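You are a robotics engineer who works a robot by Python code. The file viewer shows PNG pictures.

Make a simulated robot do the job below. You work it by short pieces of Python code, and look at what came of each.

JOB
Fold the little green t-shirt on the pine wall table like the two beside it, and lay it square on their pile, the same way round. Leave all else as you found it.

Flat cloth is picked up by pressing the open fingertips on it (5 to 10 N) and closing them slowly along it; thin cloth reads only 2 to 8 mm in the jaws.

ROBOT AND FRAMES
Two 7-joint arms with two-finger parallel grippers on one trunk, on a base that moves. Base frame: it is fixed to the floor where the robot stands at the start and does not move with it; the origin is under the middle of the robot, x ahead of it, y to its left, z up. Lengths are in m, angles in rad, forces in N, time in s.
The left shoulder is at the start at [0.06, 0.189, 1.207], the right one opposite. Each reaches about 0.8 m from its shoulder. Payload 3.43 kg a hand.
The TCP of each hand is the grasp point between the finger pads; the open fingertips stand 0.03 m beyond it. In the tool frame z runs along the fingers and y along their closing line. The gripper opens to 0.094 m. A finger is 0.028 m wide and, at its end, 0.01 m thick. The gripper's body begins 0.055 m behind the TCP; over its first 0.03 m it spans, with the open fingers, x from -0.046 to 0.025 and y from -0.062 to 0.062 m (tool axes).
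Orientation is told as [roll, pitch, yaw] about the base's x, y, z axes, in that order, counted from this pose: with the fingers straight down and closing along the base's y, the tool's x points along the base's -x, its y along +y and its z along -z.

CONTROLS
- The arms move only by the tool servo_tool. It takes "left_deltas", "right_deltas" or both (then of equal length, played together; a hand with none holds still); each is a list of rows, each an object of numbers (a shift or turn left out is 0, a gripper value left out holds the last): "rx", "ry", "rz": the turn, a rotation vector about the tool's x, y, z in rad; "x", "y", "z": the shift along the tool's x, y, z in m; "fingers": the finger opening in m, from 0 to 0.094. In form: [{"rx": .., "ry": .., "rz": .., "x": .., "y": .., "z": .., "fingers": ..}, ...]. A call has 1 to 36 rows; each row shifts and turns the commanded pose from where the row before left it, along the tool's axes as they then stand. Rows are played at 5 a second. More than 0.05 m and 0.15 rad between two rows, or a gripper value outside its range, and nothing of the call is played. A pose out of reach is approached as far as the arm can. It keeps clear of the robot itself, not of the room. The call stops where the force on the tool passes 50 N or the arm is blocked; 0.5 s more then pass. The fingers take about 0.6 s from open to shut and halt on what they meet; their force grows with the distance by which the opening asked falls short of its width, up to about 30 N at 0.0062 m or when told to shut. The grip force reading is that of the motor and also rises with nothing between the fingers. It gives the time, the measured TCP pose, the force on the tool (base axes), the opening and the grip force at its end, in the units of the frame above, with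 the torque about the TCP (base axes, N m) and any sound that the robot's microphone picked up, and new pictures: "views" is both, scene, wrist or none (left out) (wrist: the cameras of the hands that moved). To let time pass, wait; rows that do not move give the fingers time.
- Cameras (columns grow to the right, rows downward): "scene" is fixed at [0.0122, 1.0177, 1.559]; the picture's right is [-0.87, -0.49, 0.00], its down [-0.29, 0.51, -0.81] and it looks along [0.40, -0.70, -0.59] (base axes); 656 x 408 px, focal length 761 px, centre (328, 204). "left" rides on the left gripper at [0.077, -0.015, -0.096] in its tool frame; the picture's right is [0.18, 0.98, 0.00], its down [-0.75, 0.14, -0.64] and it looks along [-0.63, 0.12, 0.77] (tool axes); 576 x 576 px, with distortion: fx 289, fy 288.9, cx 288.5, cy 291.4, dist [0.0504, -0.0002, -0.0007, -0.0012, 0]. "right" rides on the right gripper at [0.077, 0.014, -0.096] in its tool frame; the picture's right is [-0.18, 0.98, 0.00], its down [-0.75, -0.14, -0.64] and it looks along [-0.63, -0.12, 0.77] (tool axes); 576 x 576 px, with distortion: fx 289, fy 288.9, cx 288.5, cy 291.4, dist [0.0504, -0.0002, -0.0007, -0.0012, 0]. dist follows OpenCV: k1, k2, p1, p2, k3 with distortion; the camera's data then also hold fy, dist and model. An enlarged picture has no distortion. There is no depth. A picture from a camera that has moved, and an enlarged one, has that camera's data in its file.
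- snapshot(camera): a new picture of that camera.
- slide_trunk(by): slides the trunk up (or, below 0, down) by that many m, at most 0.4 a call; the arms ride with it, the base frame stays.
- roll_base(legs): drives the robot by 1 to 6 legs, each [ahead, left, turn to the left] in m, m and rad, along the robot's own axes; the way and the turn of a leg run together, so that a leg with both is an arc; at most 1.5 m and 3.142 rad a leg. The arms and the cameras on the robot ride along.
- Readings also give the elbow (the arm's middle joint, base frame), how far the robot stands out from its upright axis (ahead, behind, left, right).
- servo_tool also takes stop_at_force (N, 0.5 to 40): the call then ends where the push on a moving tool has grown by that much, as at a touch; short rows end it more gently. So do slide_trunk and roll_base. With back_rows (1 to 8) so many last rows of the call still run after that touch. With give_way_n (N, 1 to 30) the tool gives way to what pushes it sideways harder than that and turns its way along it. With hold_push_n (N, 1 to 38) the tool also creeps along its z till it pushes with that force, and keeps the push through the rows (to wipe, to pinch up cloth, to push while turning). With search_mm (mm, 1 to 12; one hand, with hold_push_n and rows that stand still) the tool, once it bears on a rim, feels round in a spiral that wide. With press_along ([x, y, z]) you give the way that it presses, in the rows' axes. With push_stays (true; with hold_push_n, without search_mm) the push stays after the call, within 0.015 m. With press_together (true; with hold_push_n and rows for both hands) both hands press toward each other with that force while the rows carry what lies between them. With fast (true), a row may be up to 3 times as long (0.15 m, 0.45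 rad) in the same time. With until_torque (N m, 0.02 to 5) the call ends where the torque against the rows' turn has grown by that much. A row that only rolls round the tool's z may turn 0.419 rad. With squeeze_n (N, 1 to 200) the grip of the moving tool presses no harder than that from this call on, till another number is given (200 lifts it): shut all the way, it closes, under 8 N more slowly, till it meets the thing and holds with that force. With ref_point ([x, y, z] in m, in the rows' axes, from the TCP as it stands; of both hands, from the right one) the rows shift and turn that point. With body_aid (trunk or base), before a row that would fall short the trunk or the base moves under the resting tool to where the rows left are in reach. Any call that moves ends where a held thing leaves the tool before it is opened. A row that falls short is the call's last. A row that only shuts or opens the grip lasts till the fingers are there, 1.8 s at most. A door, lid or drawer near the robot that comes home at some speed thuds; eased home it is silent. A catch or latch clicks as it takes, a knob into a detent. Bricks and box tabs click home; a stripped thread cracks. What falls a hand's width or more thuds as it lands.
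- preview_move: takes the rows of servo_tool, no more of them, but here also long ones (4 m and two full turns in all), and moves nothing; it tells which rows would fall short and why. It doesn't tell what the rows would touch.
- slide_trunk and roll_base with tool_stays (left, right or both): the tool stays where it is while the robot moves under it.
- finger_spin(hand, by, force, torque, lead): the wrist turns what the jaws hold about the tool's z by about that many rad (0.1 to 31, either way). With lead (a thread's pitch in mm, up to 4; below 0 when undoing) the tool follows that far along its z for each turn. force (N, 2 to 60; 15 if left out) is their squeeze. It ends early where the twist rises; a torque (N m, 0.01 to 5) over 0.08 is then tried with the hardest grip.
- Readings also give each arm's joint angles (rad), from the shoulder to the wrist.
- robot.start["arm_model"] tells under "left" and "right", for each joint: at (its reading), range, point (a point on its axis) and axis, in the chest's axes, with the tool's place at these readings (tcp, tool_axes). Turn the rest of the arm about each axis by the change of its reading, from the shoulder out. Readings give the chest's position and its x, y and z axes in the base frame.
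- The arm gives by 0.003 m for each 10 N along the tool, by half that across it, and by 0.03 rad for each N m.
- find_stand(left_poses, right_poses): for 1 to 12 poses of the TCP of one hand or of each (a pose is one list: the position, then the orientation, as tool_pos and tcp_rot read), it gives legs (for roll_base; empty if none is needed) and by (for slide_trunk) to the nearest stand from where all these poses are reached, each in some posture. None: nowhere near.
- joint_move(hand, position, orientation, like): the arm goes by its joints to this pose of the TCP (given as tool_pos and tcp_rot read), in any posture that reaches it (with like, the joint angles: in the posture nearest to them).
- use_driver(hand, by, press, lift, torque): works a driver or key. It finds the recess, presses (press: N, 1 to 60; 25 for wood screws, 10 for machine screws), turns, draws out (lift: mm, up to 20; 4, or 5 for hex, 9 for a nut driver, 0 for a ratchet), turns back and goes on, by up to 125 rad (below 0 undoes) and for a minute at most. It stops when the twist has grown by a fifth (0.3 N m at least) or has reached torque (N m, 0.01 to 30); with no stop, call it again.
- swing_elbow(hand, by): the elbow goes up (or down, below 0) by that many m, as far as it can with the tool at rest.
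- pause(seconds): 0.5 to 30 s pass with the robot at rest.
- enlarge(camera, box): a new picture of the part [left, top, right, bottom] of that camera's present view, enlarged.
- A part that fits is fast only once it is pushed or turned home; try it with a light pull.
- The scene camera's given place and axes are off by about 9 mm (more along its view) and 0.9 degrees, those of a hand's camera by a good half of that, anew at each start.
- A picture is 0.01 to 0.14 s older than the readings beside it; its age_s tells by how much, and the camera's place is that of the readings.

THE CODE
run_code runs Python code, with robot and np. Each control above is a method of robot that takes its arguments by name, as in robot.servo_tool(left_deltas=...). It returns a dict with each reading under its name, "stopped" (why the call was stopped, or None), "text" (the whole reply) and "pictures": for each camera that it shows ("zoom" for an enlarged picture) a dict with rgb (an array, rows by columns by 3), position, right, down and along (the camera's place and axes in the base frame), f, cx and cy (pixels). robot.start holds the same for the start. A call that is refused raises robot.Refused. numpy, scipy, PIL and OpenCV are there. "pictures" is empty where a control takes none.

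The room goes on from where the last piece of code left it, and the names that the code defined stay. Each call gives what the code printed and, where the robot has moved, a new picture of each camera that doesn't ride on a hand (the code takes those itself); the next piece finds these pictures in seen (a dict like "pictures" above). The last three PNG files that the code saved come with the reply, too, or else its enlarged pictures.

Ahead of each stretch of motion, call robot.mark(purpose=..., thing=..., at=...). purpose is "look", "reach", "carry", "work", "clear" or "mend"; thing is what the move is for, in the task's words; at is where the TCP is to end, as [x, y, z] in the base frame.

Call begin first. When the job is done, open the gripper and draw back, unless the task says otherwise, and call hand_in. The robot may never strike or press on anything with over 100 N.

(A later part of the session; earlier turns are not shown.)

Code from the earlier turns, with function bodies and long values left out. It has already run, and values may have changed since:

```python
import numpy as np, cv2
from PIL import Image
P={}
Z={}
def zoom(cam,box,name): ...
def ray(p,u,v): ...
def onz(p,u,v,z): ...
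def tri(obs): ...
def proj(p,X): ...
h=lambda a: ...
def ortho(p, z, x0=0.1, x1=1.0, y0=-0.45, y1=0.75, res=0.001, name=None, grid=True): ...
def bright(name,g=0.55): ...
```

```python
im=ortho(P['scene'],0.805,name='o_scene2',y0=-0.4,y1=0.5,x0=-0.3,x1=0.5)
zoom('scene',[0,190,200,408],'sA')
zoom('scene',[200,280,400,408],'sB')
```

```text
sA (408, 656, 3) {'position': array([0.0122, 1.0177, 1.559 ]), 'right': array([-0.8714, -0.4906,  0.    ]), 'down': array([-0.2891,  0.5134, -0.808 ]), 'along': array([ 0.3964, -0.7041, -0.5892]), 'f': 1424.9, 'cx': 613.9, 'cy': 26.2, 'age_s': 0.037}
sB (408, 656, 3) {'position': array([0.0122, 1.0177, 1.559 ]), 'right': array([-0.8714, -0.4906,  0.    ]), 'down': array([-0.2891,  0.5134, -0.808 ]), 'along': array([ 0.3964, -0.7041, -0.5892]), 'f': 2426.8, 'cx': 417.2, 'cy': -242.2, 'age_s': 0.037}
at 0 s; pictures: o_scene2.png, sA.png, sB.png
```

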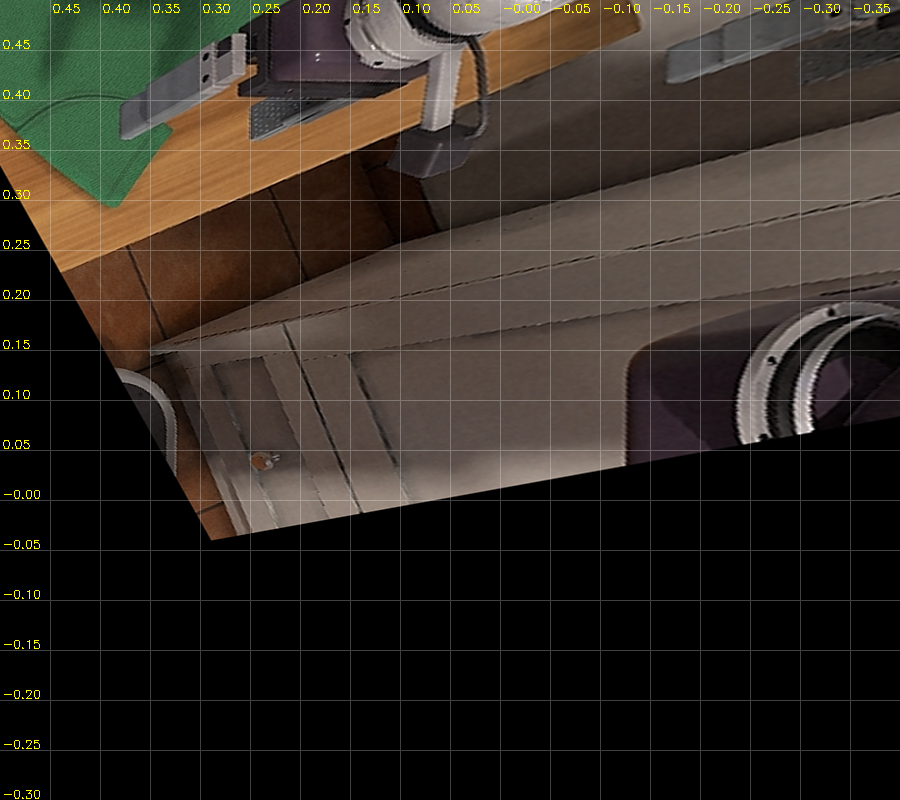

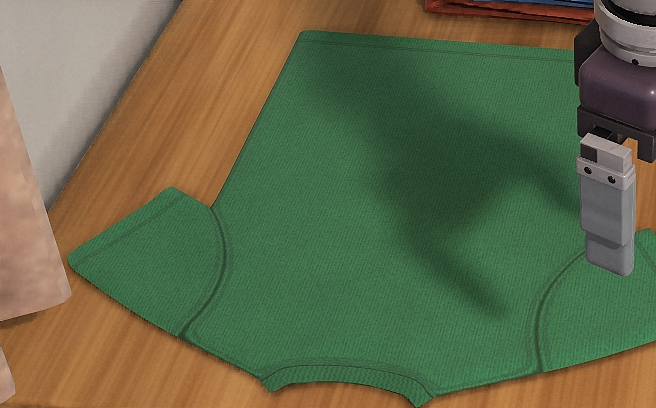

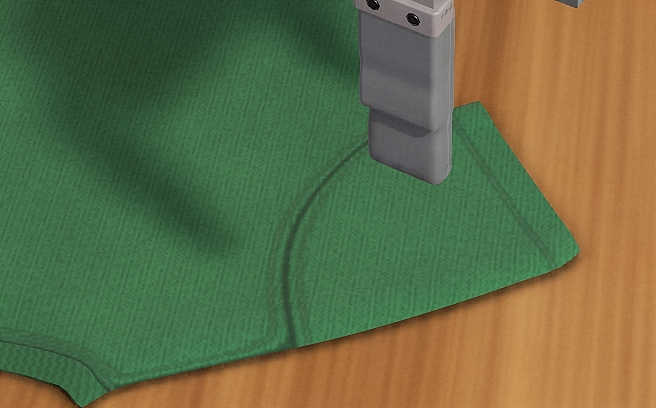

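```python
from scipy.spatial.transform import Rotation as Rot
from scipy.optimize import least_squares
# table axes from its front edge (left + right cameras) 
e1=onz(P['left'],*h((0,246)),0.805);e2=onz(P['left'],*h((700,56)),0.805)
e3=onz(P['right'],*h((400,528)),0.805);e4=onz(P['right'],*h((1150,40)),0.805)
e5=onz(P['scene'],*h((836,285)),0.805);e6=onz(P['scene'],*h((815,812)),0.805)
for a_,b_ in[(e1,e2),(e3,e4),(e5,e6),(e3,e2)]:
    d=b_-a_;print(np.degrees(np.arctan2(-d[0],d[1])),a_,b_)
TH=np.radians(22.2)
EA=np.array([np.cos(TH),np.sin(TH),0]);EB=np.array([-np.sin(TH),np.cos(TH),0]);EZ=np.array([0,0,1.])
RT=np.stack([EA,EB,EZ],1)
W=lambda a,b,z:a*EA+b*EB+z*EZ
T=lambda X:np.array(X)@RT
for n,p,uv in [('tipN',Z['sB'],(580,254)),('cuffN',Z['sB'],(478,101)),('seamN',Z['sB'],(294,347)),('neckN',Z['sB'],(82,407)),('neckF',Z['sA'],(271,391)),('seamF',Z['sA'],(181,336)),('tipF',Z['sA'],(67,261)),('cuffF',Z['sA'],(172,186)),('pitF',Z['sA'],(213,207)),('hemF',Z['sA'],(301,31)),('curt',Z['sA'],(71,298))]:
    print('scene',n,T(onz(p,*uv,0.807)))
for n,uv in [('tipN',(430,265)),('cuffN',(315,414)),('seamN',(618,463)),('neckN',(700,561)),('neckF',(712,665)),('hemN',(3,543)),('tabcorner',(720,53))]:
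    print('left',n,T(onz(P['left'],*h(uv),0.807)))
for n,uv in [('a',(175,66)),('b',(105,283))]:
    print('pile',n,T(onz(Z['pile_s'],*uv,0.837)))
print('pile bottom',T(onz(Z['pile_s'],104,330,0.807)),T(onz(Z['pile_s'],470,358,0.807)))
for n,uv in [('shL',(424,234)),('nL',(290,233)),('nR',(96,322)),('shR',(66,384)),('side',(505,375))]:
    print('pile r',n,T(onz(Z['pile_r'],*uv,0.837)))
AM=robot.start['arm_model']
def fk(hand,q,allpts=False):
    m=AM[hand];R=np.eye(3);t=np.zeros(3);pts=[]
    for i in range(7):
        p=np.array(m['point'][i]);ax=np.array(m['axis'][i]);ax=ax/np.linalg.norm(ax)
        pts.append(R@p+t)
        Ri=Rot.from_rotvec(ax*(q[i]-m['at'][i])).as_matrix()
        t=t+R@(p-Ri@p);R=R@Ri
    X=R@np.array(m['tcp'])+t;Rt=R@np.array(m['tool_axes']).T
    return (X,Rt,pts) if allpts else (X,Rt)
def ik(hand,X,Rt,q0=None):
    m=AM[hand];rg=np.array(m['range']);q0=np.array(m['at']) if q0 is None else np.array(q0)
    def f(q):
        x,r=fk(hand,q);return np.r_[(x-X)*10,Rot.from_matrix(Rt.T@r).as_rotvec()*2,0.01*(q-q0)]
    s=least_squares(f,np.clip(q0,rg[:,0]+0.06,rg[:,1]-0.06),bounds=(rg[:,0]+0.05,rg[:,1]-0.05))
    x,r=fk(hand,s.x)
    return s.x,np.linalg.norm(x-X),np.linalg.norm(Rot.from_matrix(Rt.T@r).as_rotvec())
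R0=np.diag([-1.,1,-1])
def Rtab(yaw=0,tilt=0,roll=0):
    # in table axes: yaw about up; tilt>0: fingers point toward the (yawed) +a; 
    return Rot.from_euler('z',yaw,degrees=True).as_matrix()@Rot.from_euler('y',-tilt,degrees=True).as_matrix()@Rot.from_euler('x',roll,degrees=True).as_matrix()@R0
```

```text
22.875301012400573 [0.3192 0.2214 0.805 ] [0.2105 0.479  0.805 ]
23.451947578600173 [ 0.4465 -0.0996  0.805 ] [0.3032 0.2307 0.805 ]
22.75727892688059 [ 0.4688 -0.1393  0.805 ] [0.2272 0.4366 0.805 ]
22.190386100996015 [ 0.4465 -0.0996  0.805 ] [0.2105 0.479  0.805 ]
scene tipN [0.4151 0.2493 0.807 ]
scene cuffN [0.4661 0.1657 0.807 ]
scene seamN [0.5236 0.312  0.807 ]
scene neckN [0.5997 0.3512 0.807 ]
scene neckF [0.6989 0.3501 0.807 ]
scene seamF [0.7757 0.3118 0.807 ]
scene tipF [0.8848 0.2533 0.807 ]
scene cuffF [0.8388 0.1662 0.807 ]
scene pitF [0.7989 0.185  0.807 ]
scene hemF [ 0.8006 -0.0435  0.807 ]
scene curt [0.8662 0.2876 0.807 ]
left tipN [0.4151 0.2506 0.807 ]
left cuffN [0.4647 0.1722 0.807 ]
left seamN [0.5194 0.3125 0.807 ]
left neckN [0.5919 0.3494 0.807 ]
left neckF [0.6834 0.3508 0.807 ]
left hemN [ 0.503  -0.0321  0.807 ]
left tabcorner [0.3766 0.3703 0.807 ]
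pile a [ 0.6987 -0.2378  0.837 ]
pile b [ 0.6909 -0.0747  0.837 ]
pile bottom [ 0.696  -0.0848  0.807 ] [ 0.5498 -0.0843  0.807 ]
pile r shL [ 0.5311 -0.0917  0.837 ]
pile r nL [ 0.5046 -0.133   0.837 ]
pile r nR [ 0.5081 -0.2193  0.837 ]
pile r shR [ 0.5347 -0.2513  0.837 ]
pile r side [ 0.6277 -0.0909  0.837 ]
at 0 s; pictures: none, as the robot has not moved
```

```python
zoom('left',[140,120,330,260],'lA')
zoom('left',[0,220,110,330],'lB')
zoom('scene',[290,230,370,345],'sF')
```

```text
lA (576, 576, 3) {'position': array([0.2257, 0.4417, 1.0785]), 'right': array([-0.1803,  0.9836, -0.0094]), 'down': array([0.7581, 0.145 , 0.6359]), 'along': array([ 0.6267,  0.1075, -0.7718]), 'f': 887.0, 'cx': 448.7, 'cy': 593.6, 'age_s': 0.035}
lB (576, 576, 3) {'position': array([0.2257, 0.4417, 1.0785]), 'right': array([-0.1803,  0.9836, -0.0094]), 'down': array([0.7581, 0.145 , 0.6359]), 'along': array([ 0.6267,  0.1075, -0.7718]), 'f': 1546.3, 'cx': 1490.2, 'cy': 373.2, 'age_s': 0.035}
sF (408, 656, 3) {'position': array([0.0122, 1.0177, 1.559 ]), 'right': array([-0.8714, -0.4906,  0.    ]), 'down': array([-0.2891,  0.5134, -0.808 ]), 'along': array([ 0.3964, -0.7041, -0.5892]), 'f': 2701.1, 'cx': 320.9, 'cy': -92.2, 'age_s': 0.037}
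at 0 s; pictures: lA.png, lB.png, sF.png
```

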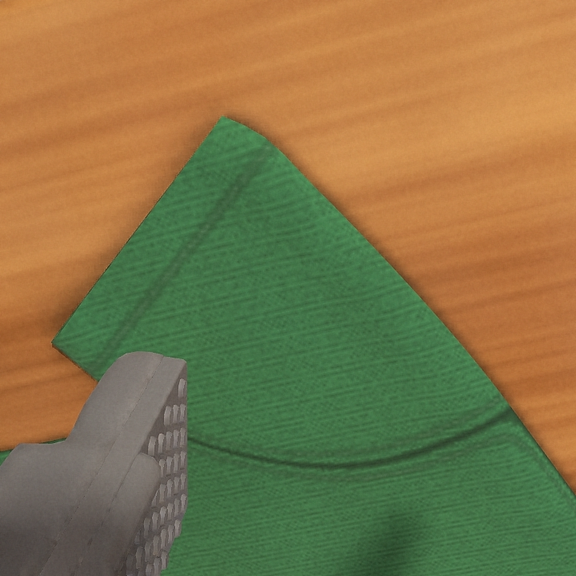

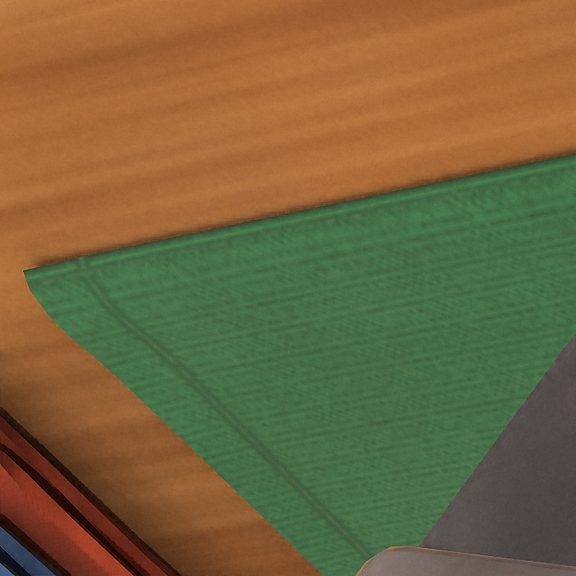

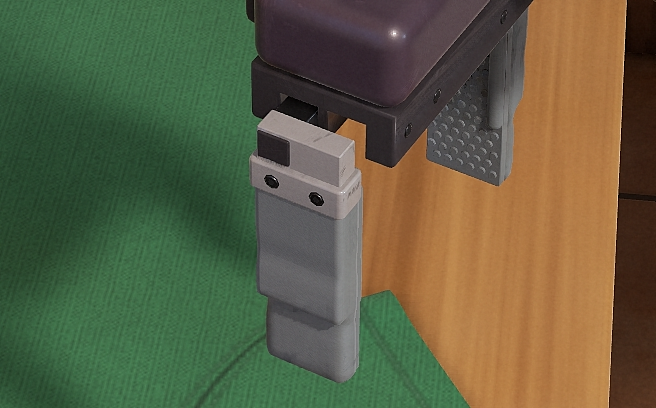

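```python
def pose(r,hand):
    return np.array(r[hand+'_tool_pos']),Rot.from_euler('xyz',r[hand+'_tcp_rot']).as_matrix()@R0
S0=robot.start
CAL={'scene':np.zeros(6),'left':np.zeros(6),'right':np.zeros(6)}
def corr(p,cam,c=None):
    c=CAL[cam] if c is None else c
    q=dict(p);M=np.stack([p['right'],p['down'],p['along']],1)
    M2=M@Rot.from_rotvec(c[3:]).as_matrix()
    q['position']=np.array(p['position'])+M@c[:3];q['right'],q['down'],q['along']=M2.T
    return q
XL,RL=pose(S0,'left');XR,RR=pose(S0,'right')
fixed=[('scene',Z['sF'],(427,160),XL+RL@[-.014,-.047,.03]),('scene',Z['sF'],(499,186),XL+RL@[.014,-.047,.03]),
('left',Z['lA'],(188,360),XL+RL@[.014,-.047,.03]),('left',Z['lA'],(188,487),XL+RL@[-.014,-.047,.03]),
('left',Z['neck_l'],(499,36),XL+RL@[.014,.047,.03]),('left',Z['neck_l'],(417,205),XL+RL@[-.014,.047,.03]),
('right',P['right'],h((776,421)),XR+RR@[.014,.047,.03]),('right',P['right'],h((773,522)),XR+RR@[-.014,.047,.03]),
('right',P['right'],h((374,490)),XR+RR@[.014,-.047,.03]),('right',P['right'],h((414,575)),XR+RR@[-.014,-.047,.03])]
for c,p,uv,X in fixed: print(c,uv,proj(p,X)[0])
pairs=[[('scene',Z['sB'],(580,252)),('left',Z['lA'],(224,116))],[('scene',Z['sB'],(478,101)),('left',Z['lA'],(53,343))],[('scene',Z['sB'],(294,347)),('left',Z['lA'],(510,408))],[('scene',Z['sB'],(82,407)),('left',Z['neck_l'],(313,165))],[('scene',Z['curt_s'],(306,391)),('left',Z['neck_l'],(336,382))],[('scene',Z['sB'],(112,390)),('left',Z['neck_l'],(281,146))],[('scene',Z['curt_s'],(296,374)),('left',Z['neck_l'],(313,405))],[('scene',Z['curt_s'],(205,329)),('left',Z['neck_l'],(252,530))]]
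edge=[('left',P['left'],h((0,246))),('left',P['left'],h((700,56))),('right',P['right'],h((400,528))),('right',P['right'],h((1150,40))),('scene',P['scene'],h((836,285))),('scene',P['scene'],h((815,812)))]
def res(x):
    c={'scene':x[:6],'left':x[6:12],'right':x[12:18]};z=x[18];th=x[19];a0=x[20];r=[]
    r+=list(x[:3]/[.005,.005,.008])+list(x[3:6]/0.009)
    for k in (6,12): r+=list(x[k:k+3]/.0035)+list(x[k+3:k+6]/0.006)
    for cam,p,uv,X in fixed:
        o,d=ray(corr(p,cam,c[cam]),*uv);e=(X-o)-d*((X-o)@d);r+=list(e/(0.003 if cam=='scene' else 0.0015))
    for pr in pairs:
        A,B=[onz(corr(p,cam,c[cam]),*uv,z) for cam,p,uv in pr];r+=list((A-B)[:2]/0.0015)
    for cam,p,uv in edge:
        A=onz(corr(p,cam,c[cam]),*uv,z-0.006);r.append((A[0]*np.cos(th)+A[1]*np.sin(th)-a0)/0.003)
    return np.array(r)
s=least_squares(res,np.r_[np.zeros(18),0.8,TH,0.376])
print(s.x,np.degrees(s.x[19]),s.cost,np.sqrt(np.diag(np.linalg.inv(s.jac.T@s.jac)))[18:])
print(np.round(s.fun,1))
```

```text
scene (427, 160) [[427.0493 173.0476]]
scene (499, 186) [[501.7052 200.6552]]
left (188, 360) [[153.809  334.0949]]
left (188, 487) [[157.8369 489.7557]]
left (499, 36) [[459.8324   1.7804]]
left (417, 205) [[377.1035 181.4005]]
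right (387.75, 210.25) [[385.4506 208.3358]]
right (386.25, 260.75) [[383.6688 259.3354]]
right (186.75, 244.75) [[189.9548 241.5795]]
right (206.75, 287.25) [[210.3959 285.2519]]
[ 0.0014  0.0022  0.0005 -0.0041 -0.0022 -0.008  -0.0046 -0.0023 -0.001
 -0.0001 -0.0024  0.0009  0.0003 -0.0014  0.0029  0.0003 -0.0001  0.0012
  0.7911  0.404   0.3777] 23.146286379021277 10.021005352629711 [0.0033 0.0057 0.0018]
[ 0.3  0.4  0.1 -0.5 -0.2 -0.9 -1.3 -0.7 -0.3 -0.  -0.4  0.2  0.1 -0.4
  0.8  0.  -0.   0.2  0.2 -0.2  0.3 -0.1 -0.2  0.1 -0.7  0.  -0.4  1.6
  0.4  1.1 -0.9 -0.3 -0.6 -0.3 -0.5 -0.5 -0.2 -0.2 -0.2  0.2 -0.4  0.
 -0.3  0.2 -0.2  0.3  0.5  0.   0.   0.2 -0.9 -0.4  0.2  0.  -0.1  0.1
  1.   1.  -0.2 -0.6  1.3 -0.8 -1.3  0.3 -0.4  0.3  0.2 -0.3  0.1  0.2]
at 0 s; pictures: none, as the robot has not moved
```

```python
CAL={'scene':s.x[:6].copy(),'left':s.x[6:12].copy(),'right':s.x[12:18].copy()}
TH=np.radians(23.0)
EA=np.array([np.cos(TH),np.sin(TH),0]);EB=np.array([-np.sin(TH),np.cos(TH),0]);RT=np.stack([EA,EB,EZ],1)
def orthoT(p,cam,z,a0=0.35,a1=0.97,b0=-0.33,b1=0.42,res=0.000625,name=None,grid=True,step=0.05):
    p=corr(p,cam)
    xs=np.arange(a1,a0,-res);ys=np.arange(b1,b0,-res)
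    Xg,Yg=np.meshgrid(xs,ys,indexing='ij')
    uv,dz=proj(p,np.stack([Xg.ravel(),Yg.ravel(),np.full(Xg.size,z)],-1)@RT.T)
    uv[dz<0.02]=-10
    m=uv.reshape(*Xg.shape,2).astype(np.float32)
    im=np.ascontiguousarray(cv2.remap(p['rgb'],m[...,0],m[...,1],cv2.INTER_CUBIC))
    if grid:
        ov=im.copy()
        for x in np.arange(np.ceil(a0/step)*step,a1,step):
            r=int(round((a1-x)/res));cv2.line(ov,(0,r),(im.shape[1],r),(255,255,255),1)
            for I in(im,ov):cv2.putText(I,f'{x:.2f}',(2,r-2),0,0.4,(255,255,0),1)
        for y in np.arange(np.ceil(b0/step)*step,b1,step):
            c=int(round((b1-y)/res));cv2.line(ov,(c,0),(c,im.shape[0]),(255,255,255),1)
            for I in(im,ov):cv2.putText(I,f'{y:.2f}',(c+2,12),0,0.4,(255,255,0),1)
        im=cv2.addWeighted(im,0.75,ov,0.25,0)
    if name: Image.fromarray(im).save(name+'.png')
    return im
ZC=0.791
pt=lambda p,cam,uv,z:T(onz(corr(p,cam),*uv,z))
orthoT(P['scene'],'scene',ZC,name='t_s')
for n,p,uv in [('tipN',Z['sB'],(580,254)),('cuffN',Z['sB'],(478,101)),('seamN',Z['sB'],(294,347)),('neckN',Z['sB'],(82,407)),('neckF',Z['sA'],(271,391)),('seamF',Z['sA'],(181,336)),('tipF',Z['sA'],(67,261)),('cuffF',Z['sA'],(172,186)),('pitF',Z['sA'],(213,207)),('hemF',Z['sA'],(301,31)),('curt',Z['sA'],(71,298))]:
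    print('scene',n,pt(p,'scene',uv,ZC))
print('hemN',pt(Z['lB'],'left',(24,271),ZC),pt(Z['lB'],'left',(575,156),ZC))
for n,uv in [('shL',(424,234)),('nL',(290,233)),('nR',(96,322)),('shR',(66,384)),('side',(505,375))]:
    print('pile r',n,pt(Z['pile_r'],'right',uv,0.82))
for n,uv in [('a',(175,66)),('b',(105,283))]: print('pile',n,pt(Z['pile_s'],'scene',uv,0.818))
print('pile bottom',pt(Z['pile_s'],'scene',(104,330),0.789),pt(Z['pile_s'],'scene',(470,358),0.789))
print('collar',T(tri([(corr(Z['pile_s'],'scene'),475,187),(corr(Z['pile_r'],'right'),225,360)])[0]))
```

```text
scene tipN [0.4174 0.2364 0.791 ]
scene cuffN [0.4684 0.1517 0.791 ]
scene seamN [0.5279 0.2995 0.791 ]
scene neckN [0.6053 0.339  0.791 ]
scene neckF [0.7058 0.3376 0.791 ]
scene seamF [0.783  0.2986 0.791 ]
scene tipF [0.8925 0.2393 0.791 ]
scene cuffF [0.8453 0.1516 0.791 ]
scene pitF [0.8053 0.1706 0.791 ]
scene hemF [ 0.8048 -0.0596  0.791 ]
scene curt [0.8741 0.274  0.791 ]
hemN [ 0.5052 -0.0647  0.791 ] [0.5051 0.0787 0.791 ]
pile r shL [ 0.5452 -0.1009  0.82  ]
pile r nL [ 0.5165 -0.1441  0.82  ]
pile r nR [ 0.5188 -0.2352  0.82  ]
pile r shR [ 0.5464 -0.2694  0.82  ]
pile r side [ 0.6472 -0.1017  0.82  ]
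pile a [ 0.7018 -0.2607  0.818 ]
pile b [ 0.6954 -0.0958  0.818 ]
pile bottom [ 0.6997 -0.1039  0.789 ] [ 0.5516 -0.1034  0.789 ]
collar [ 0.5651 -0.1972  0.8159]
at 0 s; pictures: t_s.png
```

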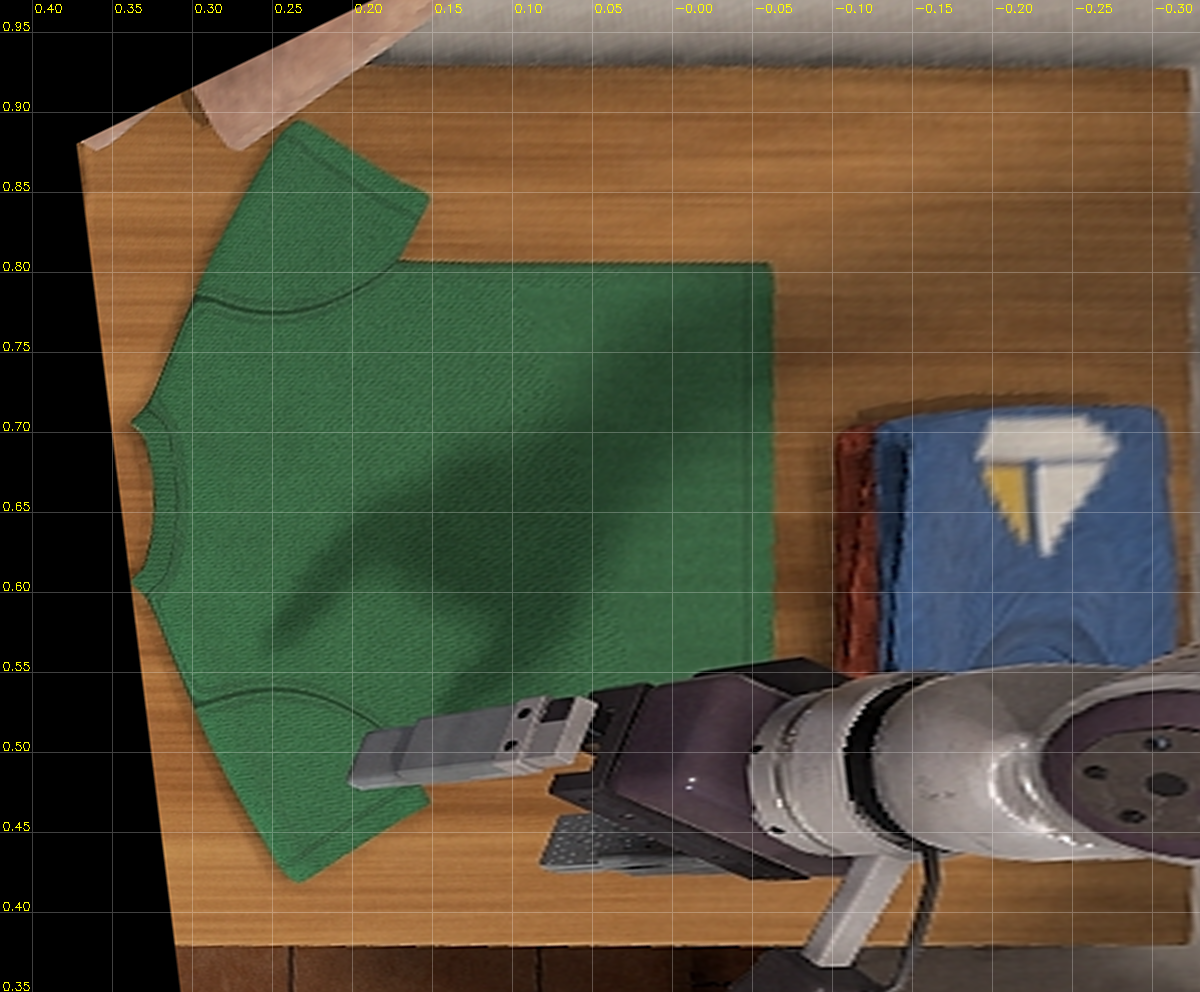

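```python
def tcp_from_tip(tip,R,tilt_sign=None):
    # tip: lowest fingertip edge (mid between fingers) in table axes
    sx=0.012*np.clip(-R[2,0]/0.15,-1,1)
    return np.array(tip)-R@np.array([sx,0,0.03])
def test(base,zc,poses,verbose=True):
    out=[]
    for n,hand,tip,yaw,tilt in poses:
        R=Rtab(yaw,tilt);X=tcp_from_tip(tip,R)-np.array([base[0],base[1],zc])
        q,ep,er=ik(hand,X,R)
        _,_,pts=fk(hand,q,True)
        out.append(ep<0.002 and er<0.02)
        if verbose: print(f'{n:8s}{hand:6s}',np.round(q,2),f'{ep:.3f} {er:.3f}','wrist',np.round(pts[5]-pts[1],2))
    return out
poses=[('nRpick','right',(0.513,-0.035,0.79),0,25),('nRput','right',(0.625,-0.035,0.8),0,-15),
('nLpick','left',(0.452,0.199,0.79),31,10),('nLput','left',(0.686,0.199,0.8),-31,-10),
('fRpick','right',(0.797,-0.035,0.79),0,0),('fRput','right',(0.685,-0.035,0.8),0,45),
('fLpick','left',(0.858,0.2,0.79),-31,15),('fLput','left',(0.624,0.2,0.8),31,45)]
for base,zc in [((0.2,0.05),1.207),((0.24,0.05),1.207),((0.24,0.08),1.25)]:
    print(base,zc);test(base,zc,poses)
```

```text
(0.2, 0.05) 1.207
nRpick  right  [-0.57  0.75  0.92  1.84  0.33 -0.78  0.28] 0.000 0.000 wrist [ 0.17  0.11 -0.2 ]
nRput   right  [-0.25  1.08  0.34  1.36  0.11  0.61  0.15] 0.000 0.000 wrist [ 0.42  0.11 -0.18]
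nLpick  left   [-0.31  0.51  1.19  1.77  0.29 -0.46  0.58] 0.000 0.000 wrist [ 0.17 -0.05 -0.18]
nLput   left   [-0.12  1.12  0.33  1.23 -0.12  0.62 -0.32] 0.000 0.000 wrist [ 0.45 -0.05 -0.17]
fRpick  right  [-0.19  1.59 -0.03  0.69 -0.    0.88  0.19] 0.000 0.000 wrist [ 0.54  0.11 -0.18]
fRput   right  [-0.37  0.96  0.72  1.57  0.34 -0.89  0.05] 0.000 0.000 wrist [ 0.27  0.11 -0.23]
fLpick  left   [-0.02  1.71 -0.08  0.54  0.19  0.75 -0.64] 0.000 0.000 wrist [ 0.56 -0.01 -0.19]
fLput   left   [-0.48  0.86  0.9   1.55  0.89 -0.88  0.19] 0.000 0.000 wrist [ 0.23 -0.12 -0.23]
(0.24, 0.05) 1.207
nRpick  right  [-0.7   0.73  1.01  1.87  0.37 -0.85  0.4 ] 0.000 0.000 wrist [ 0.13  0.11 -0.2 ]
nRput   right  [-0.27  0.98  0.44  1.49  0.15  0.49  0.14] 0.000 0.000 wrist [ 0.38  0.11 -0.18]
nLpick  left   [-0.39  0.48  1.29  1.81  0.26 -0.56  0.7 ] 0.000 0.000 wrist [ 0.13 -0.05 -0.18]
nLput   left   [-0.13  1.01  0.43  1.38 -0.14  0.49 -0.28] 0.000 0.000 wrist [ 0.41 -0.05 -0.17]
fRpick  right  [-0.21  1.36  0.14  0.98 -0.    0.66  0.21] 0.000 0.000 wrist [ 0.5   0.11 -0.18]
fRput   right  [-0.43  0.91  0.82  1.64  0.36 -0.99  0.11] 0.000 0.000 wrist [ 0.23  0.11 -0.23]
fLpick  left   [-0.02  1.4   0.15  0.89  0.28  0.49 -0.75] 0.000 0.000 wrist [ 0.52 -0.01 -0.19]
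fLput   left   [-0.56  0.81  1.01  1.59  0.9  -0.93  0.29] 0.000 0.000 wrist [ 0.19 -0.12 -0.23]
(0.24, 0.08) 1.25
nRpick  right  [-0.54  0.89  1.07  1.72  0.27 -0.94  0.33] 0.000 0.000 wrist [ 0.13  0.08 -0.24]
nRput   right  [-0.2   1.11  0.44  1.42  0.12  0.44  0.09] 0.000 0.000 wrist [ 0.38  0.08 -0.22]
nLpick  left   [-0.58  0.68  1.27  1.62  0.31 -0.53  0.84] 0.000 0.000 wrist [ 0.13 -0.08 -0.23]
nLput   left   [-0.2   1.16  0.4   1.27 -0.12  0.48 -0.23] 0.000 0.000 wrist [ 0.41 -0.08 -0.22]
fRpick  right  [-0.15  1.5   0.11  0.9  -0.    0.64  0.15] 0.000 0.000 wrist [ 0.5   0.08 -0.23]
fRput   right  [-0.32  1.06  0.84  1.51  0.26 -1.04  0.09] 0.000 0.000 wrist [ 0.23  0.08 -0.28]
fLpick  left   [-0.08  1.59  0.08  0.76  0.24  0.5  -0.66] 0.000 0.000 wrist [ 0.52 -0.04 -0.23]
fLput   left   [-0.66  1.03  0.89  1.47  1.01 -0.89  0.3 ] 0.000 0.000 wrist [ 0.19 -0.15 -0.28]
at 0 s; pictures: none, as the robot has not moved
```

```python
d=W(0.22,0.05,0)[:2]-np.array([0.0012,0.0016]);dth=TH-0.002
c_,s_=np.cos(-dth/2-0.002),np.sin(-dth/2-0.002)
v=np.array([[c_,-s_],[s_,c_]])@d/(np.sin(dth/2)/(dth/2))
print(v,dth)
robot.mark(purpose='reach',thing='little green t-shirt',at=list(map(float,W(0.571,0.075,0.99))))
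r=robot.roll_base(legs=[[float(v[0]),float(v[1]),float(dth)]])
print(r['text']);LAST=r
print(T([*r['robot x, y, heading'][:2],0]))
def snap(cams=('scene','left','right'),save=True,sc=2):
    for c in cams:
        p=robot.snapshot(camera=c)['pictures'][c];P[c]=p
        if save:
            im=Image.fromarray(p['rgb']);k=sc if c=='scene' else 1.5
            im.resize((int(im.width*k),int(im.height*k)),Image.LANCZOS).save(f'{c}.png')
P0=dict(P)
snap()
```

```text
[0.2056 0.0919] 0.3994257279586958
time: 2.2
left_tool_pos: [0.2764, 0.6715, 0.9811]
left_tcp_rot: [-0.011, 0.007, 0.41]
left_force: [0.0, -0.4, -0.1]
left_moment: [0.05, 0.0, 0.0]
left_width: 0.0939
left_gripper_force: 0.0
left_joint angles: [0.833, 0.454, 0.454, 1.808, 0.003, 0.436, -0.841]
left_elbow: [0.2299, 0.5349, 1.4199]
right_tool_pos: [0.4952, 0.299, 0.9915]
right_tcp_rot: [-0.007, 0.003, 0.42]
right_force: [0.2, 0.0, 0.1]
right_moment: [0.01, 0.02, 0.0]
right_width: 0.0939
right_gripper_force: 0.0
right_joint angles: [-0.634, 0.461, 0.4, 1.84, -0.007, 0.449, 0.635]
right_elbow: [0.421, 0.1691, 1.4271]
trunk travel left (down, up): [-0.779, 0.211]
robot x, y, heading: [0.1846, 0.1312, 0.416]
stands out: [0.4, 0.26, 0.52, 0.28]
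chest position: [0.1845, 0.1366, 1.2069]
chest axes: [[0.9151, 0.4032, -0.0021], [-0.4032, 0.9151, -0.0022], [0.001, 0.0028, 1.0]]
[0.2212 0.0486 0.    ]
at 2 s; pictures: scene, scene.png, left.png, right.png
```

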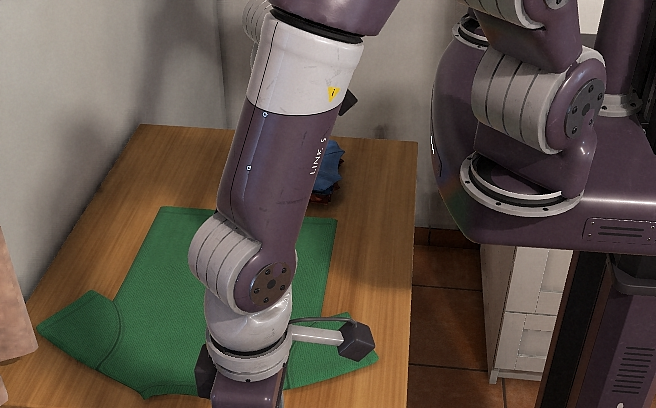

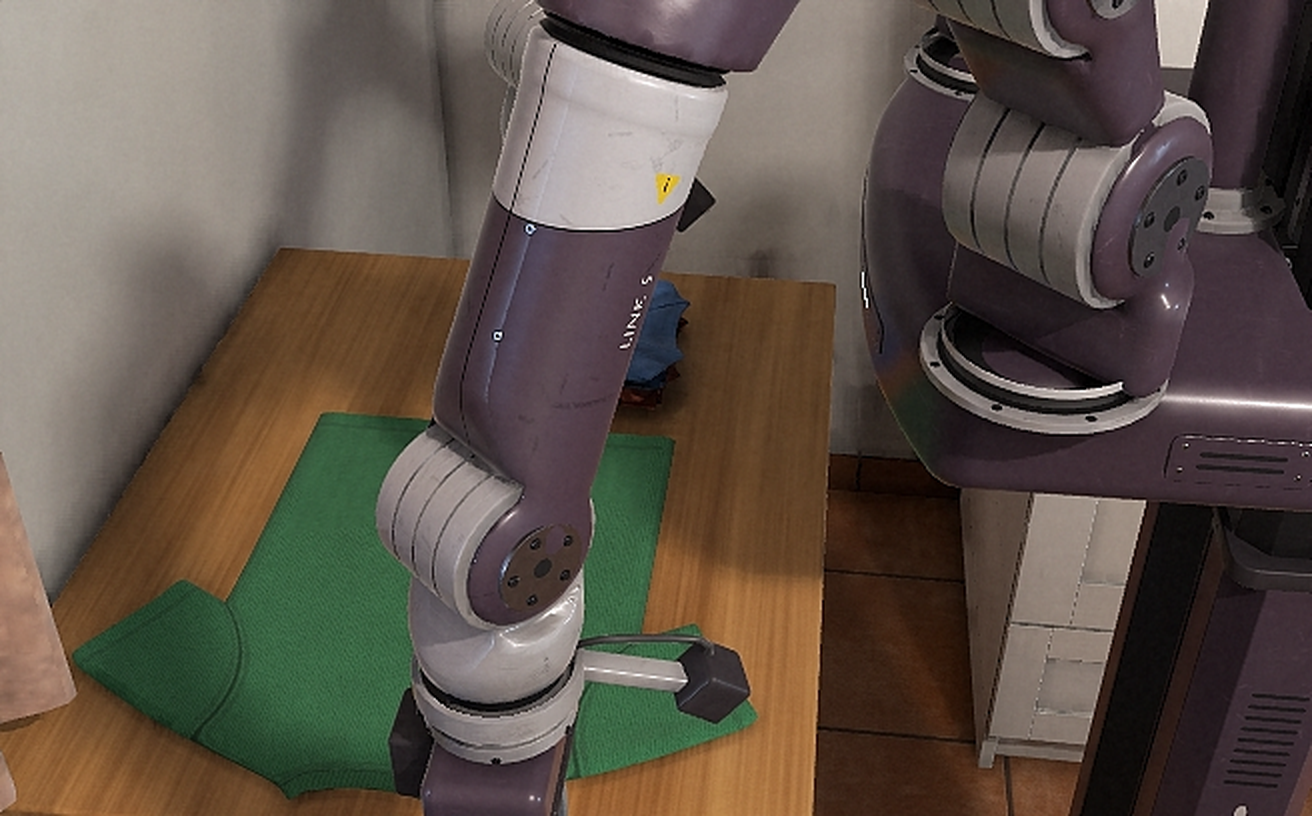

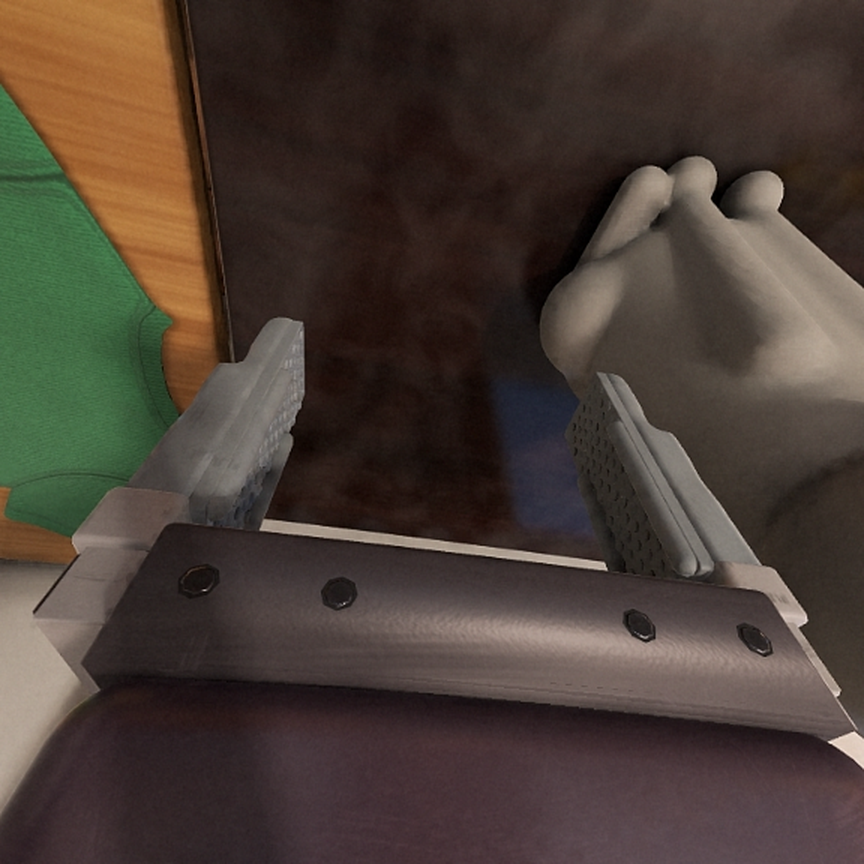

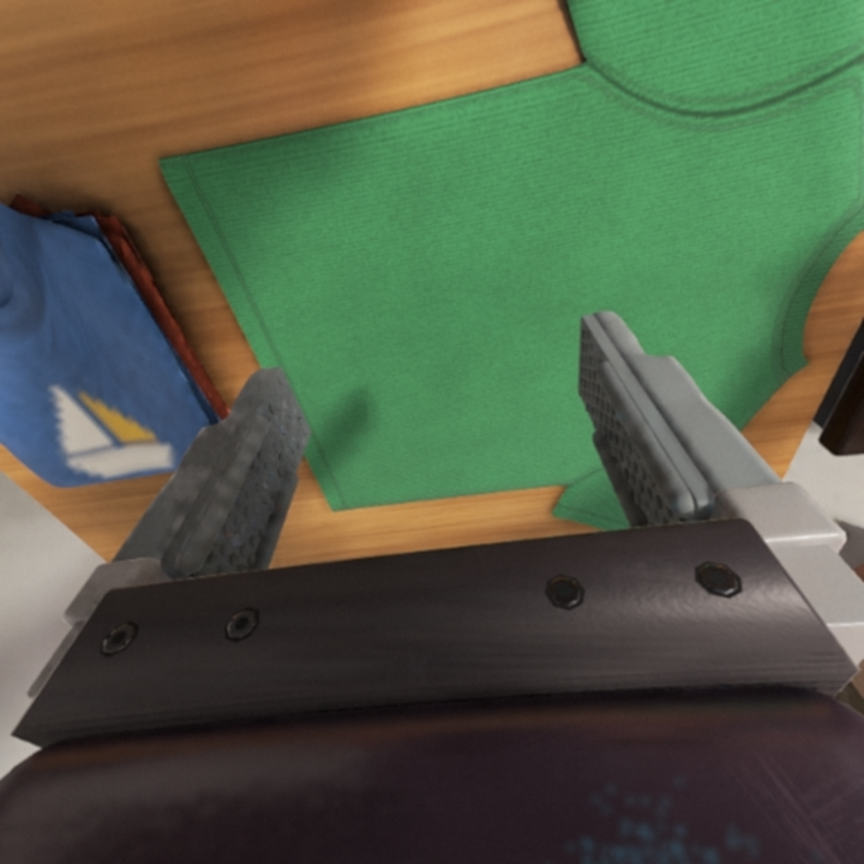

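```python
P1=dict(P);S1=LAST
zoom('right',[0,90,230,350],'r1')
orthoT(P['right'],'right',ZC,name='t_r')
orthoT(P['left'],'left',ZC,name='t_l',b0=0.1,b1=0.85)
```

```text
r1 (576, 576, 3) {'position': array([0.419 , 0.2816, 1.0871]), 'right': array([-0.2333,  0.9724, -0.0093]), 'down': array([0.7462, 0.1851, 0.6395]), 'along': array([ 0.6236,  0.1422, -0.7687]), 'f': 653.9, 'cx': 633.4, 'cy': 443.7, 'age_s': 0.024}
at 2 s; pictures: r1.png, t_r.png, t_l.png
```

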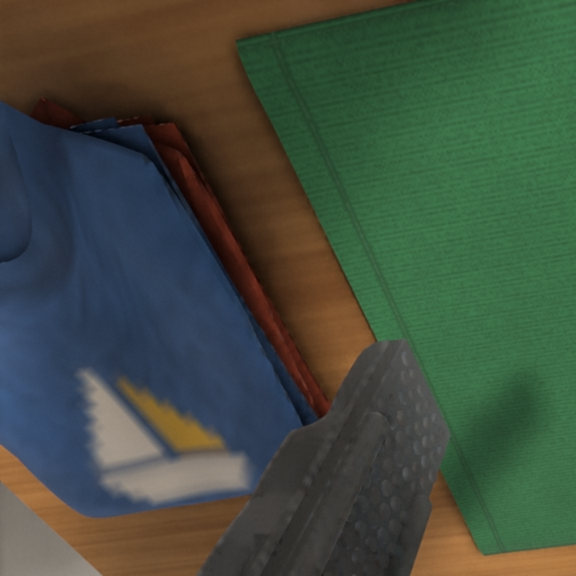

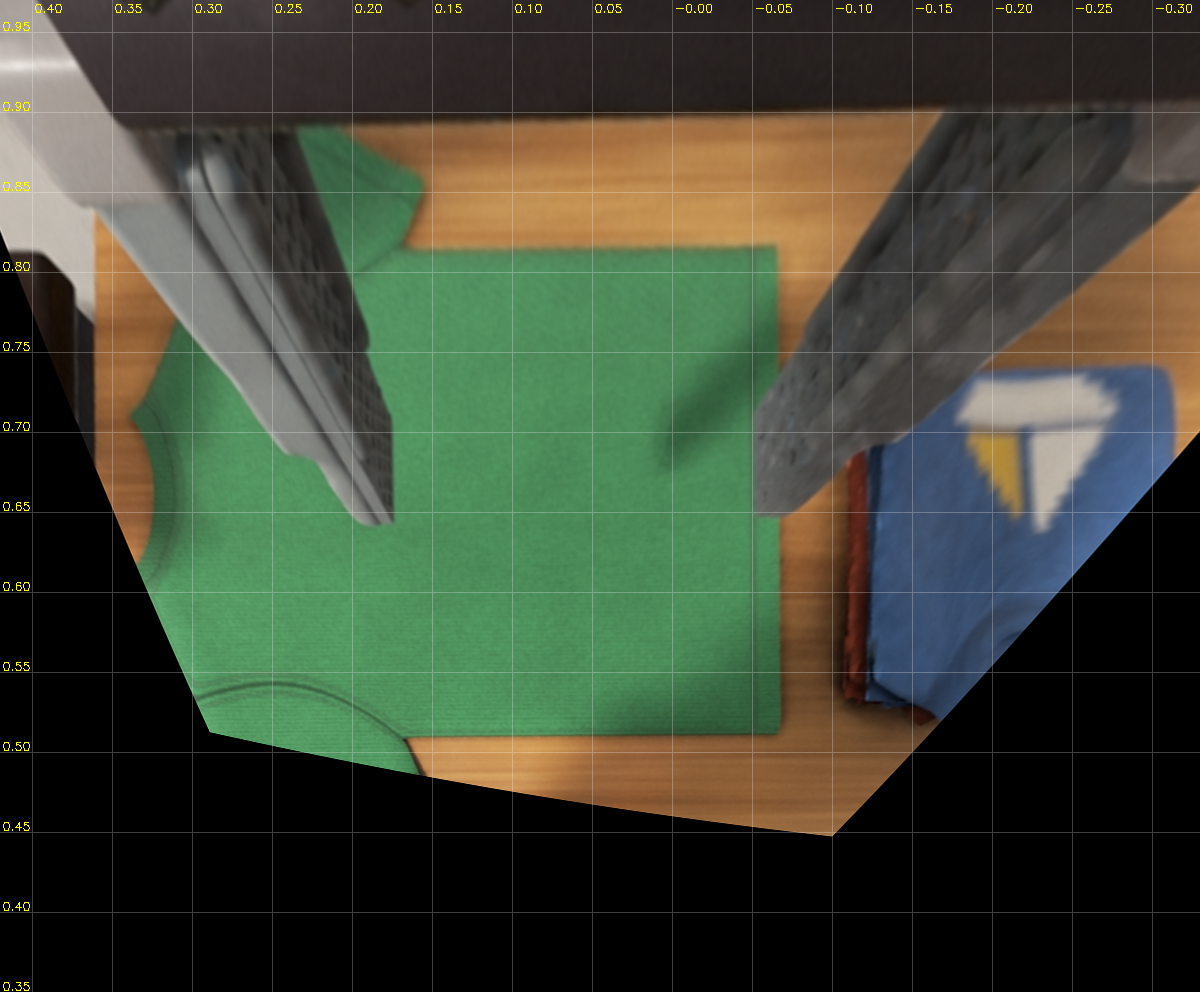

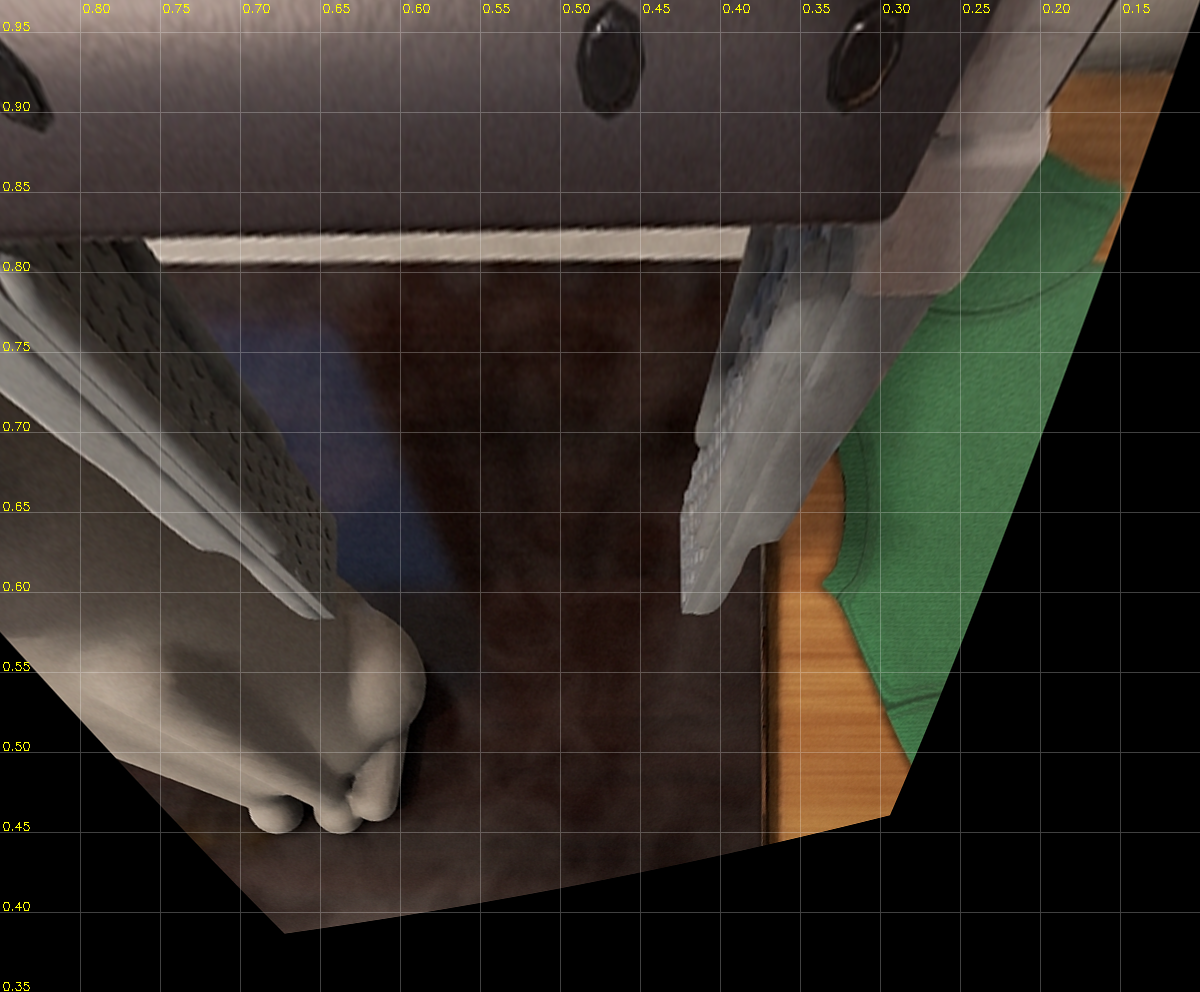

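```python
def uv_from_ortho(p,cam,px,z=ZC,a1=0.97,b1=0.42,res=0.000625):
    X=W(a1-px[1]*res,b1-px[0]*res,z);return tuple(proj(corr(p,cam),X)[0][0])
R1=P1['right'];L1=P1['left']
ur=lambda px:('right',R1,uv_from_ortho(R1,'right',px))
ul=lambda px:('left',L1,uv_from_ortho(L1,'left',px,b1=0.85))
pairs2=pairs+[[('right',Z['r1'],(236,42)),('left',Z['lB'],(24,271))],[('right',Z['r1'],(236,42)),('scene',P1['scene'],h((674,438)))],[('right',Z['r1'],(484,555)),('scene',Z['sA'],(301,31))],
[ur((129,415)),('scene',Z['curt_s'],(306,391))],[ur((404,246)),('scene',Z['sA'],(213,207))],[ur((423,178)),('scene',Z['sA'],(172,186))],
[ul((821,584)),('scene',Z['sB'],(82,407))],[ul((885,708)),('scene',Z['sB'],(294,347))],[ul((1124,190)),('scene',Z['sA'],(172,186))]]
pairs_old=pairs;pairs=pairs2
edge=[(c,P0[c],uv) for c,p,uv in edge]
fixed=[(c,p,uv,X) for c,p,uv,X in fixed]
s=least_squares(res,s.x)
print(s.x,np.degrees(s.x[19]),s.cost);print(np.round(s.fun,1))
CAL={'scene':s.x[:6].copy(),'left':s.x[6:12].copy(),'right':s.x[12:18].copy()};ZC=s.x[18]
for pr in pairs: print([np.round(pt(p,c,uv,ZC),4) for c,p,uv in pr])
print('tipF',pt(Z['sA'],'scene',(67,261),ZC))
```

```text
[ 0.0048 -0.0002 -0.0063 -0.0049 -0.0069 -0.0057 -0.0054 -0.0026  0.0002
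 -0.0055  0.0019  0.0024  0.0007 -0.0003  0.0034  0.0127 -0.0016  0.0063
  0.7908  0.4013  0.3783] 22.994914954001366 26.688075760666987
[ 1.  -0.  -0.8 -0.5 -0.8 -0.6 -1.5 -0.7  0.1 -0.9  0.3  0.4  0.2 -0.1
  1.   2.1 -0.3  1.1 -0.2 -0.2  0.1 -0.4 -0.1 -0.  -1.1 -0.2 -0.5  1.3
  0.1  0.9 -1.4 -0.1 -0.8 -0.7 -0.3 -0.7 -0.  -0.5 -0.1  0.4 -0.5  0.2
  0.2 -0.1  0.1  0.9  0.2  0.5 -0.4 -0.1 -0.8 -1.   0.1  0.1 -0.   0.2
  1.2  0.9 -0.2 -0.5  1.5 -0.9 -1.  -0.   1.4 -0.4 -0.2  0.1 -0.2 -0.1
  0.  -0.6  1.2 -1.7 -0.1  2.9 -0.6 -1.  -0.2 -0.8  1.1  0.2  0.2  0.5
 -0.9 -0.8  1.1  0. ]
[array([0.4189, 0.2355, 0.7908]), array([0.4195, 0.2354, 0.7908])]
[array([0.4704, 0.1513, 0.7908]), array([0.4721, 0.1522, 0.7908])]
[array([0.5301, 0.2999, 0.7908]), array([0.5298, 0.2998, 0.7908])]
[array([0.6081, 0.3395, 0.7908]), array([0.608 , 0.3393, 0.7908])]
[array([0.7091, 0.3397, 0.7908]), array([0.7069, 0.339 , 0.7908])]
[array([0.5982, 0.33  , 0.7908]), array([0.5988, 0.3306, 0.7908])]
[array([0.7191, 0.3279, 0.7908]), array([0.7175, 0.3301, 0.7908])]
[array([0.7866, 0.3004, 0.7908]), array([0.7881, 0.2999, 0.7908])]
[array([ 0.5091, -0.0642,  0.7908]), array([ 0.5075, -0.0629,  0.7908])]
[array([ 0.5091, -0.0642,  0.7908]), array([ 0.5094, -0.0645,  0.7908])]
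[array([ 0.81  , -0.0622,  0.7908]), array([ 0.8103, -0.0622,  0.7908])]
[array([0.7088, 0.3388, 0.7908]), array([0.7091, 0.3397, 0.7908])]
[array([0.8111, 0.1665, 0.7908]), array([0.8104, 0.1696, 0.7908])]
[array([0.8524, 0.1545, 0.7908]), array([0.8509, 0.1504, 0.7908])]
[array([0.6067, 0.3385, 0.7908]), array([0.6081, 0.3395, 0.7908])]
[array([0.5293, 0.2989, 0.7908]), array([0.5301, 0.2999, 0.7908])]
[array([0.8525, 0.1501, 0.7908]), array([0.8509, 0.1504, 0.7908])]
tipF [0.8985 0.2387 0.7908]
at 2 s; pictures: none, as the robot has not moved
```

```python
from scipy.interpolate import CubicSpline, PchipInterpolator
from scipy.spatial.transform import Slerp
def cur(hand):
    X,R=pose(LAST,hand);return RT.T@X,RT.T@R   # table axes
def rows_from(hand,seq,start=None):
    X,R=cur(hand) if start is None else start
    rows=[]
    for X2,R2,f in seq:
        d=R.T@(X2-X);w=Rot.from_matrix(R.T@R2).as_rotvec()
        row=dict(x=float(d[0]),y=float(d[1]),z=float(d[2]),rx=float(w[0]),ry=float(w[1]),rz=float(w[2]))
        if f is not None: row['fingers']=float(f)
        rows.append(row);X,R=X2,R2
    return rows
def ease(n,kind='both'):
    t=np.arange(1,n+1)/n
    if kind=='both': return 0.35*t+0.65*(3*t*t-2*t**3)
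    if kind=='in': return 0.5*t+0.5*t*t
    if kind=='out': return 1.5*t-0.5*t*t
    return t
def path(hand,wps,n,f0=None,f1=None,kind='both',ts=None,fspan=(0,1)):
    # wps: list of (tcp pos, R) in table axes, after the present pose
    pts=[cur(hand)]+list(wps)
    Xs=np.array([p[0] for p in pts]);Rs=Rot.from_matrix(np.array([p[1] for p in pts]))
    if ts is None:
        L=np.linalg.norm(np.diff(Xs,axis=0),axis=1)+0.1*(Rs[:-1].inv()*Rs[1:]).magnitude()+1e-5
        ts=np.r_[0,np.cumsum(L)]/L.sum()
    u=np.clip(ease(n,kind),0,1);ts=np.array(ts,float);ts[-1]=1.0
    X=PchipInterpolator(ts,Xs)(u);R=Slerp(ts,Rs)(u).as_matrix()
    fs=[None]*n if f1 is None else list(f0+(f1-f0)*np.clip((u-fspan[0])/(fspan[1]-fspan[0]),0,1))
    return list(zip(X,R,fs))
def G(tip,yaw,tilt,roll=0):
    R=Rtab(yaw,tilt,roll);return tcp_from_tip(tip,R),R
def show(r):
    for hd in('left','right'):
        X,R=pose(r,hd);X=T(X);R=RT.T@R
        print(hd,'tcp',X,'tipmid',X+R[:,2]*0.03,'z',np.round(R[:,2],2),'F',np.round(T(r[hd+'_force']),1),'M',np.round(T(r[hd+'_moment']),2),'w',r[hd+'_width'],'g',r[hd+'_gripper_force'],'q',np.round(r[hd+'_joint angles'],2))
    print('t',r['time'],'stopped',r['stopped'],'chest',T(r['chest position']))
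    ex=[l for l in r['text'].split('\n') if not l.startswith(('left_','right_','time','trunk','robot x','stands','chest'))]
    if ex: print('\n'.join(ex))
def move(L=None,R=None,**kw):
    global LAST
    a={}
    if L is not None:a['left_deltas']=rows_from('left',L)
    if R is not None:a['right_deltas']=rows_from('right',R)
    r=robot.servo_tool(**a,**kw);LAST=r;show(r);return r
def prev(L=None,R=None):
    a={}
    if L is not None:a['left_deltas']=rows_from('left',L)
    if R is not None:a['right_deltas']=rows_from('right',R)
    r=robot.preview_move(**a);print(r['text']);return r
def mark(purpose,thing,X): robot.mark(purpose=purpose,thing=thing,at=[float(v) for v in W(*X)])
for tl in (0,10,20):
    print('L',tl);prev(L=path('left',[G((0.46,0.23,0.88),31,tl),G((0.452,0.198,0.79),31,tl)],16))
for tl in (25,35):
    print('R',tl);prev(R=path('right',[G((0.515,-0.03,0.86),0,tl),G((0.515,-0.033,0.79),0,tl)],16))
```

```text
L 0
left hand would fall short: row 9, 10, 11, 12, 13, 14, 15, 16 (row 9: the arm would meet the robot's body; short by 0.017 m and 0.035 rad; another posture of the arm reaches the last pose; with body_aid the robot looks for a place from which the rows are in reach)
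L 10
left hand would fall short: row 8, 9, 10, 11, 12, 13, 14, 15, 16 (row 8: the arm would meet the robot's body; short by 0.022 m and 0.052 rad; another posture of the arm reaches the last pose; with body_aid the robot looks for a place from which the rows are in reach)
L 20
left hand would fall short: row 7, 8, 9, 10, 11, 12, 13, 14, 15, 16 (row 7: the arm would meet the robot's body; short by 0.008 m and 0.017 rad; the last pose is in reach with the trunk moved by -0.45 m; with body_aid the robot looks for a place from which the rows are in reach)
R 25
right hand would fall short: row 12, 13, 14, 15 (row 12: joint 3, 7 at its end (1 is at the shoulder); short by 0.017 m and 0.017 rad; another posture of the arm reaches the last pose; with body_aid the robot looks for a place from which the rows are in reach)
R 35
right hand would fall short: row 8, 9, 10, 11, 12, 13, 14, 15, 16 (row 8: the arm would meet the robot's body; short by 0.018 m and 0.07 rad; the last pose is in reach with the trunk moved by 0.1 m; with body_aid the robot looks for a place from which the rows are in reach)
at 2 s; pictures: scene
```

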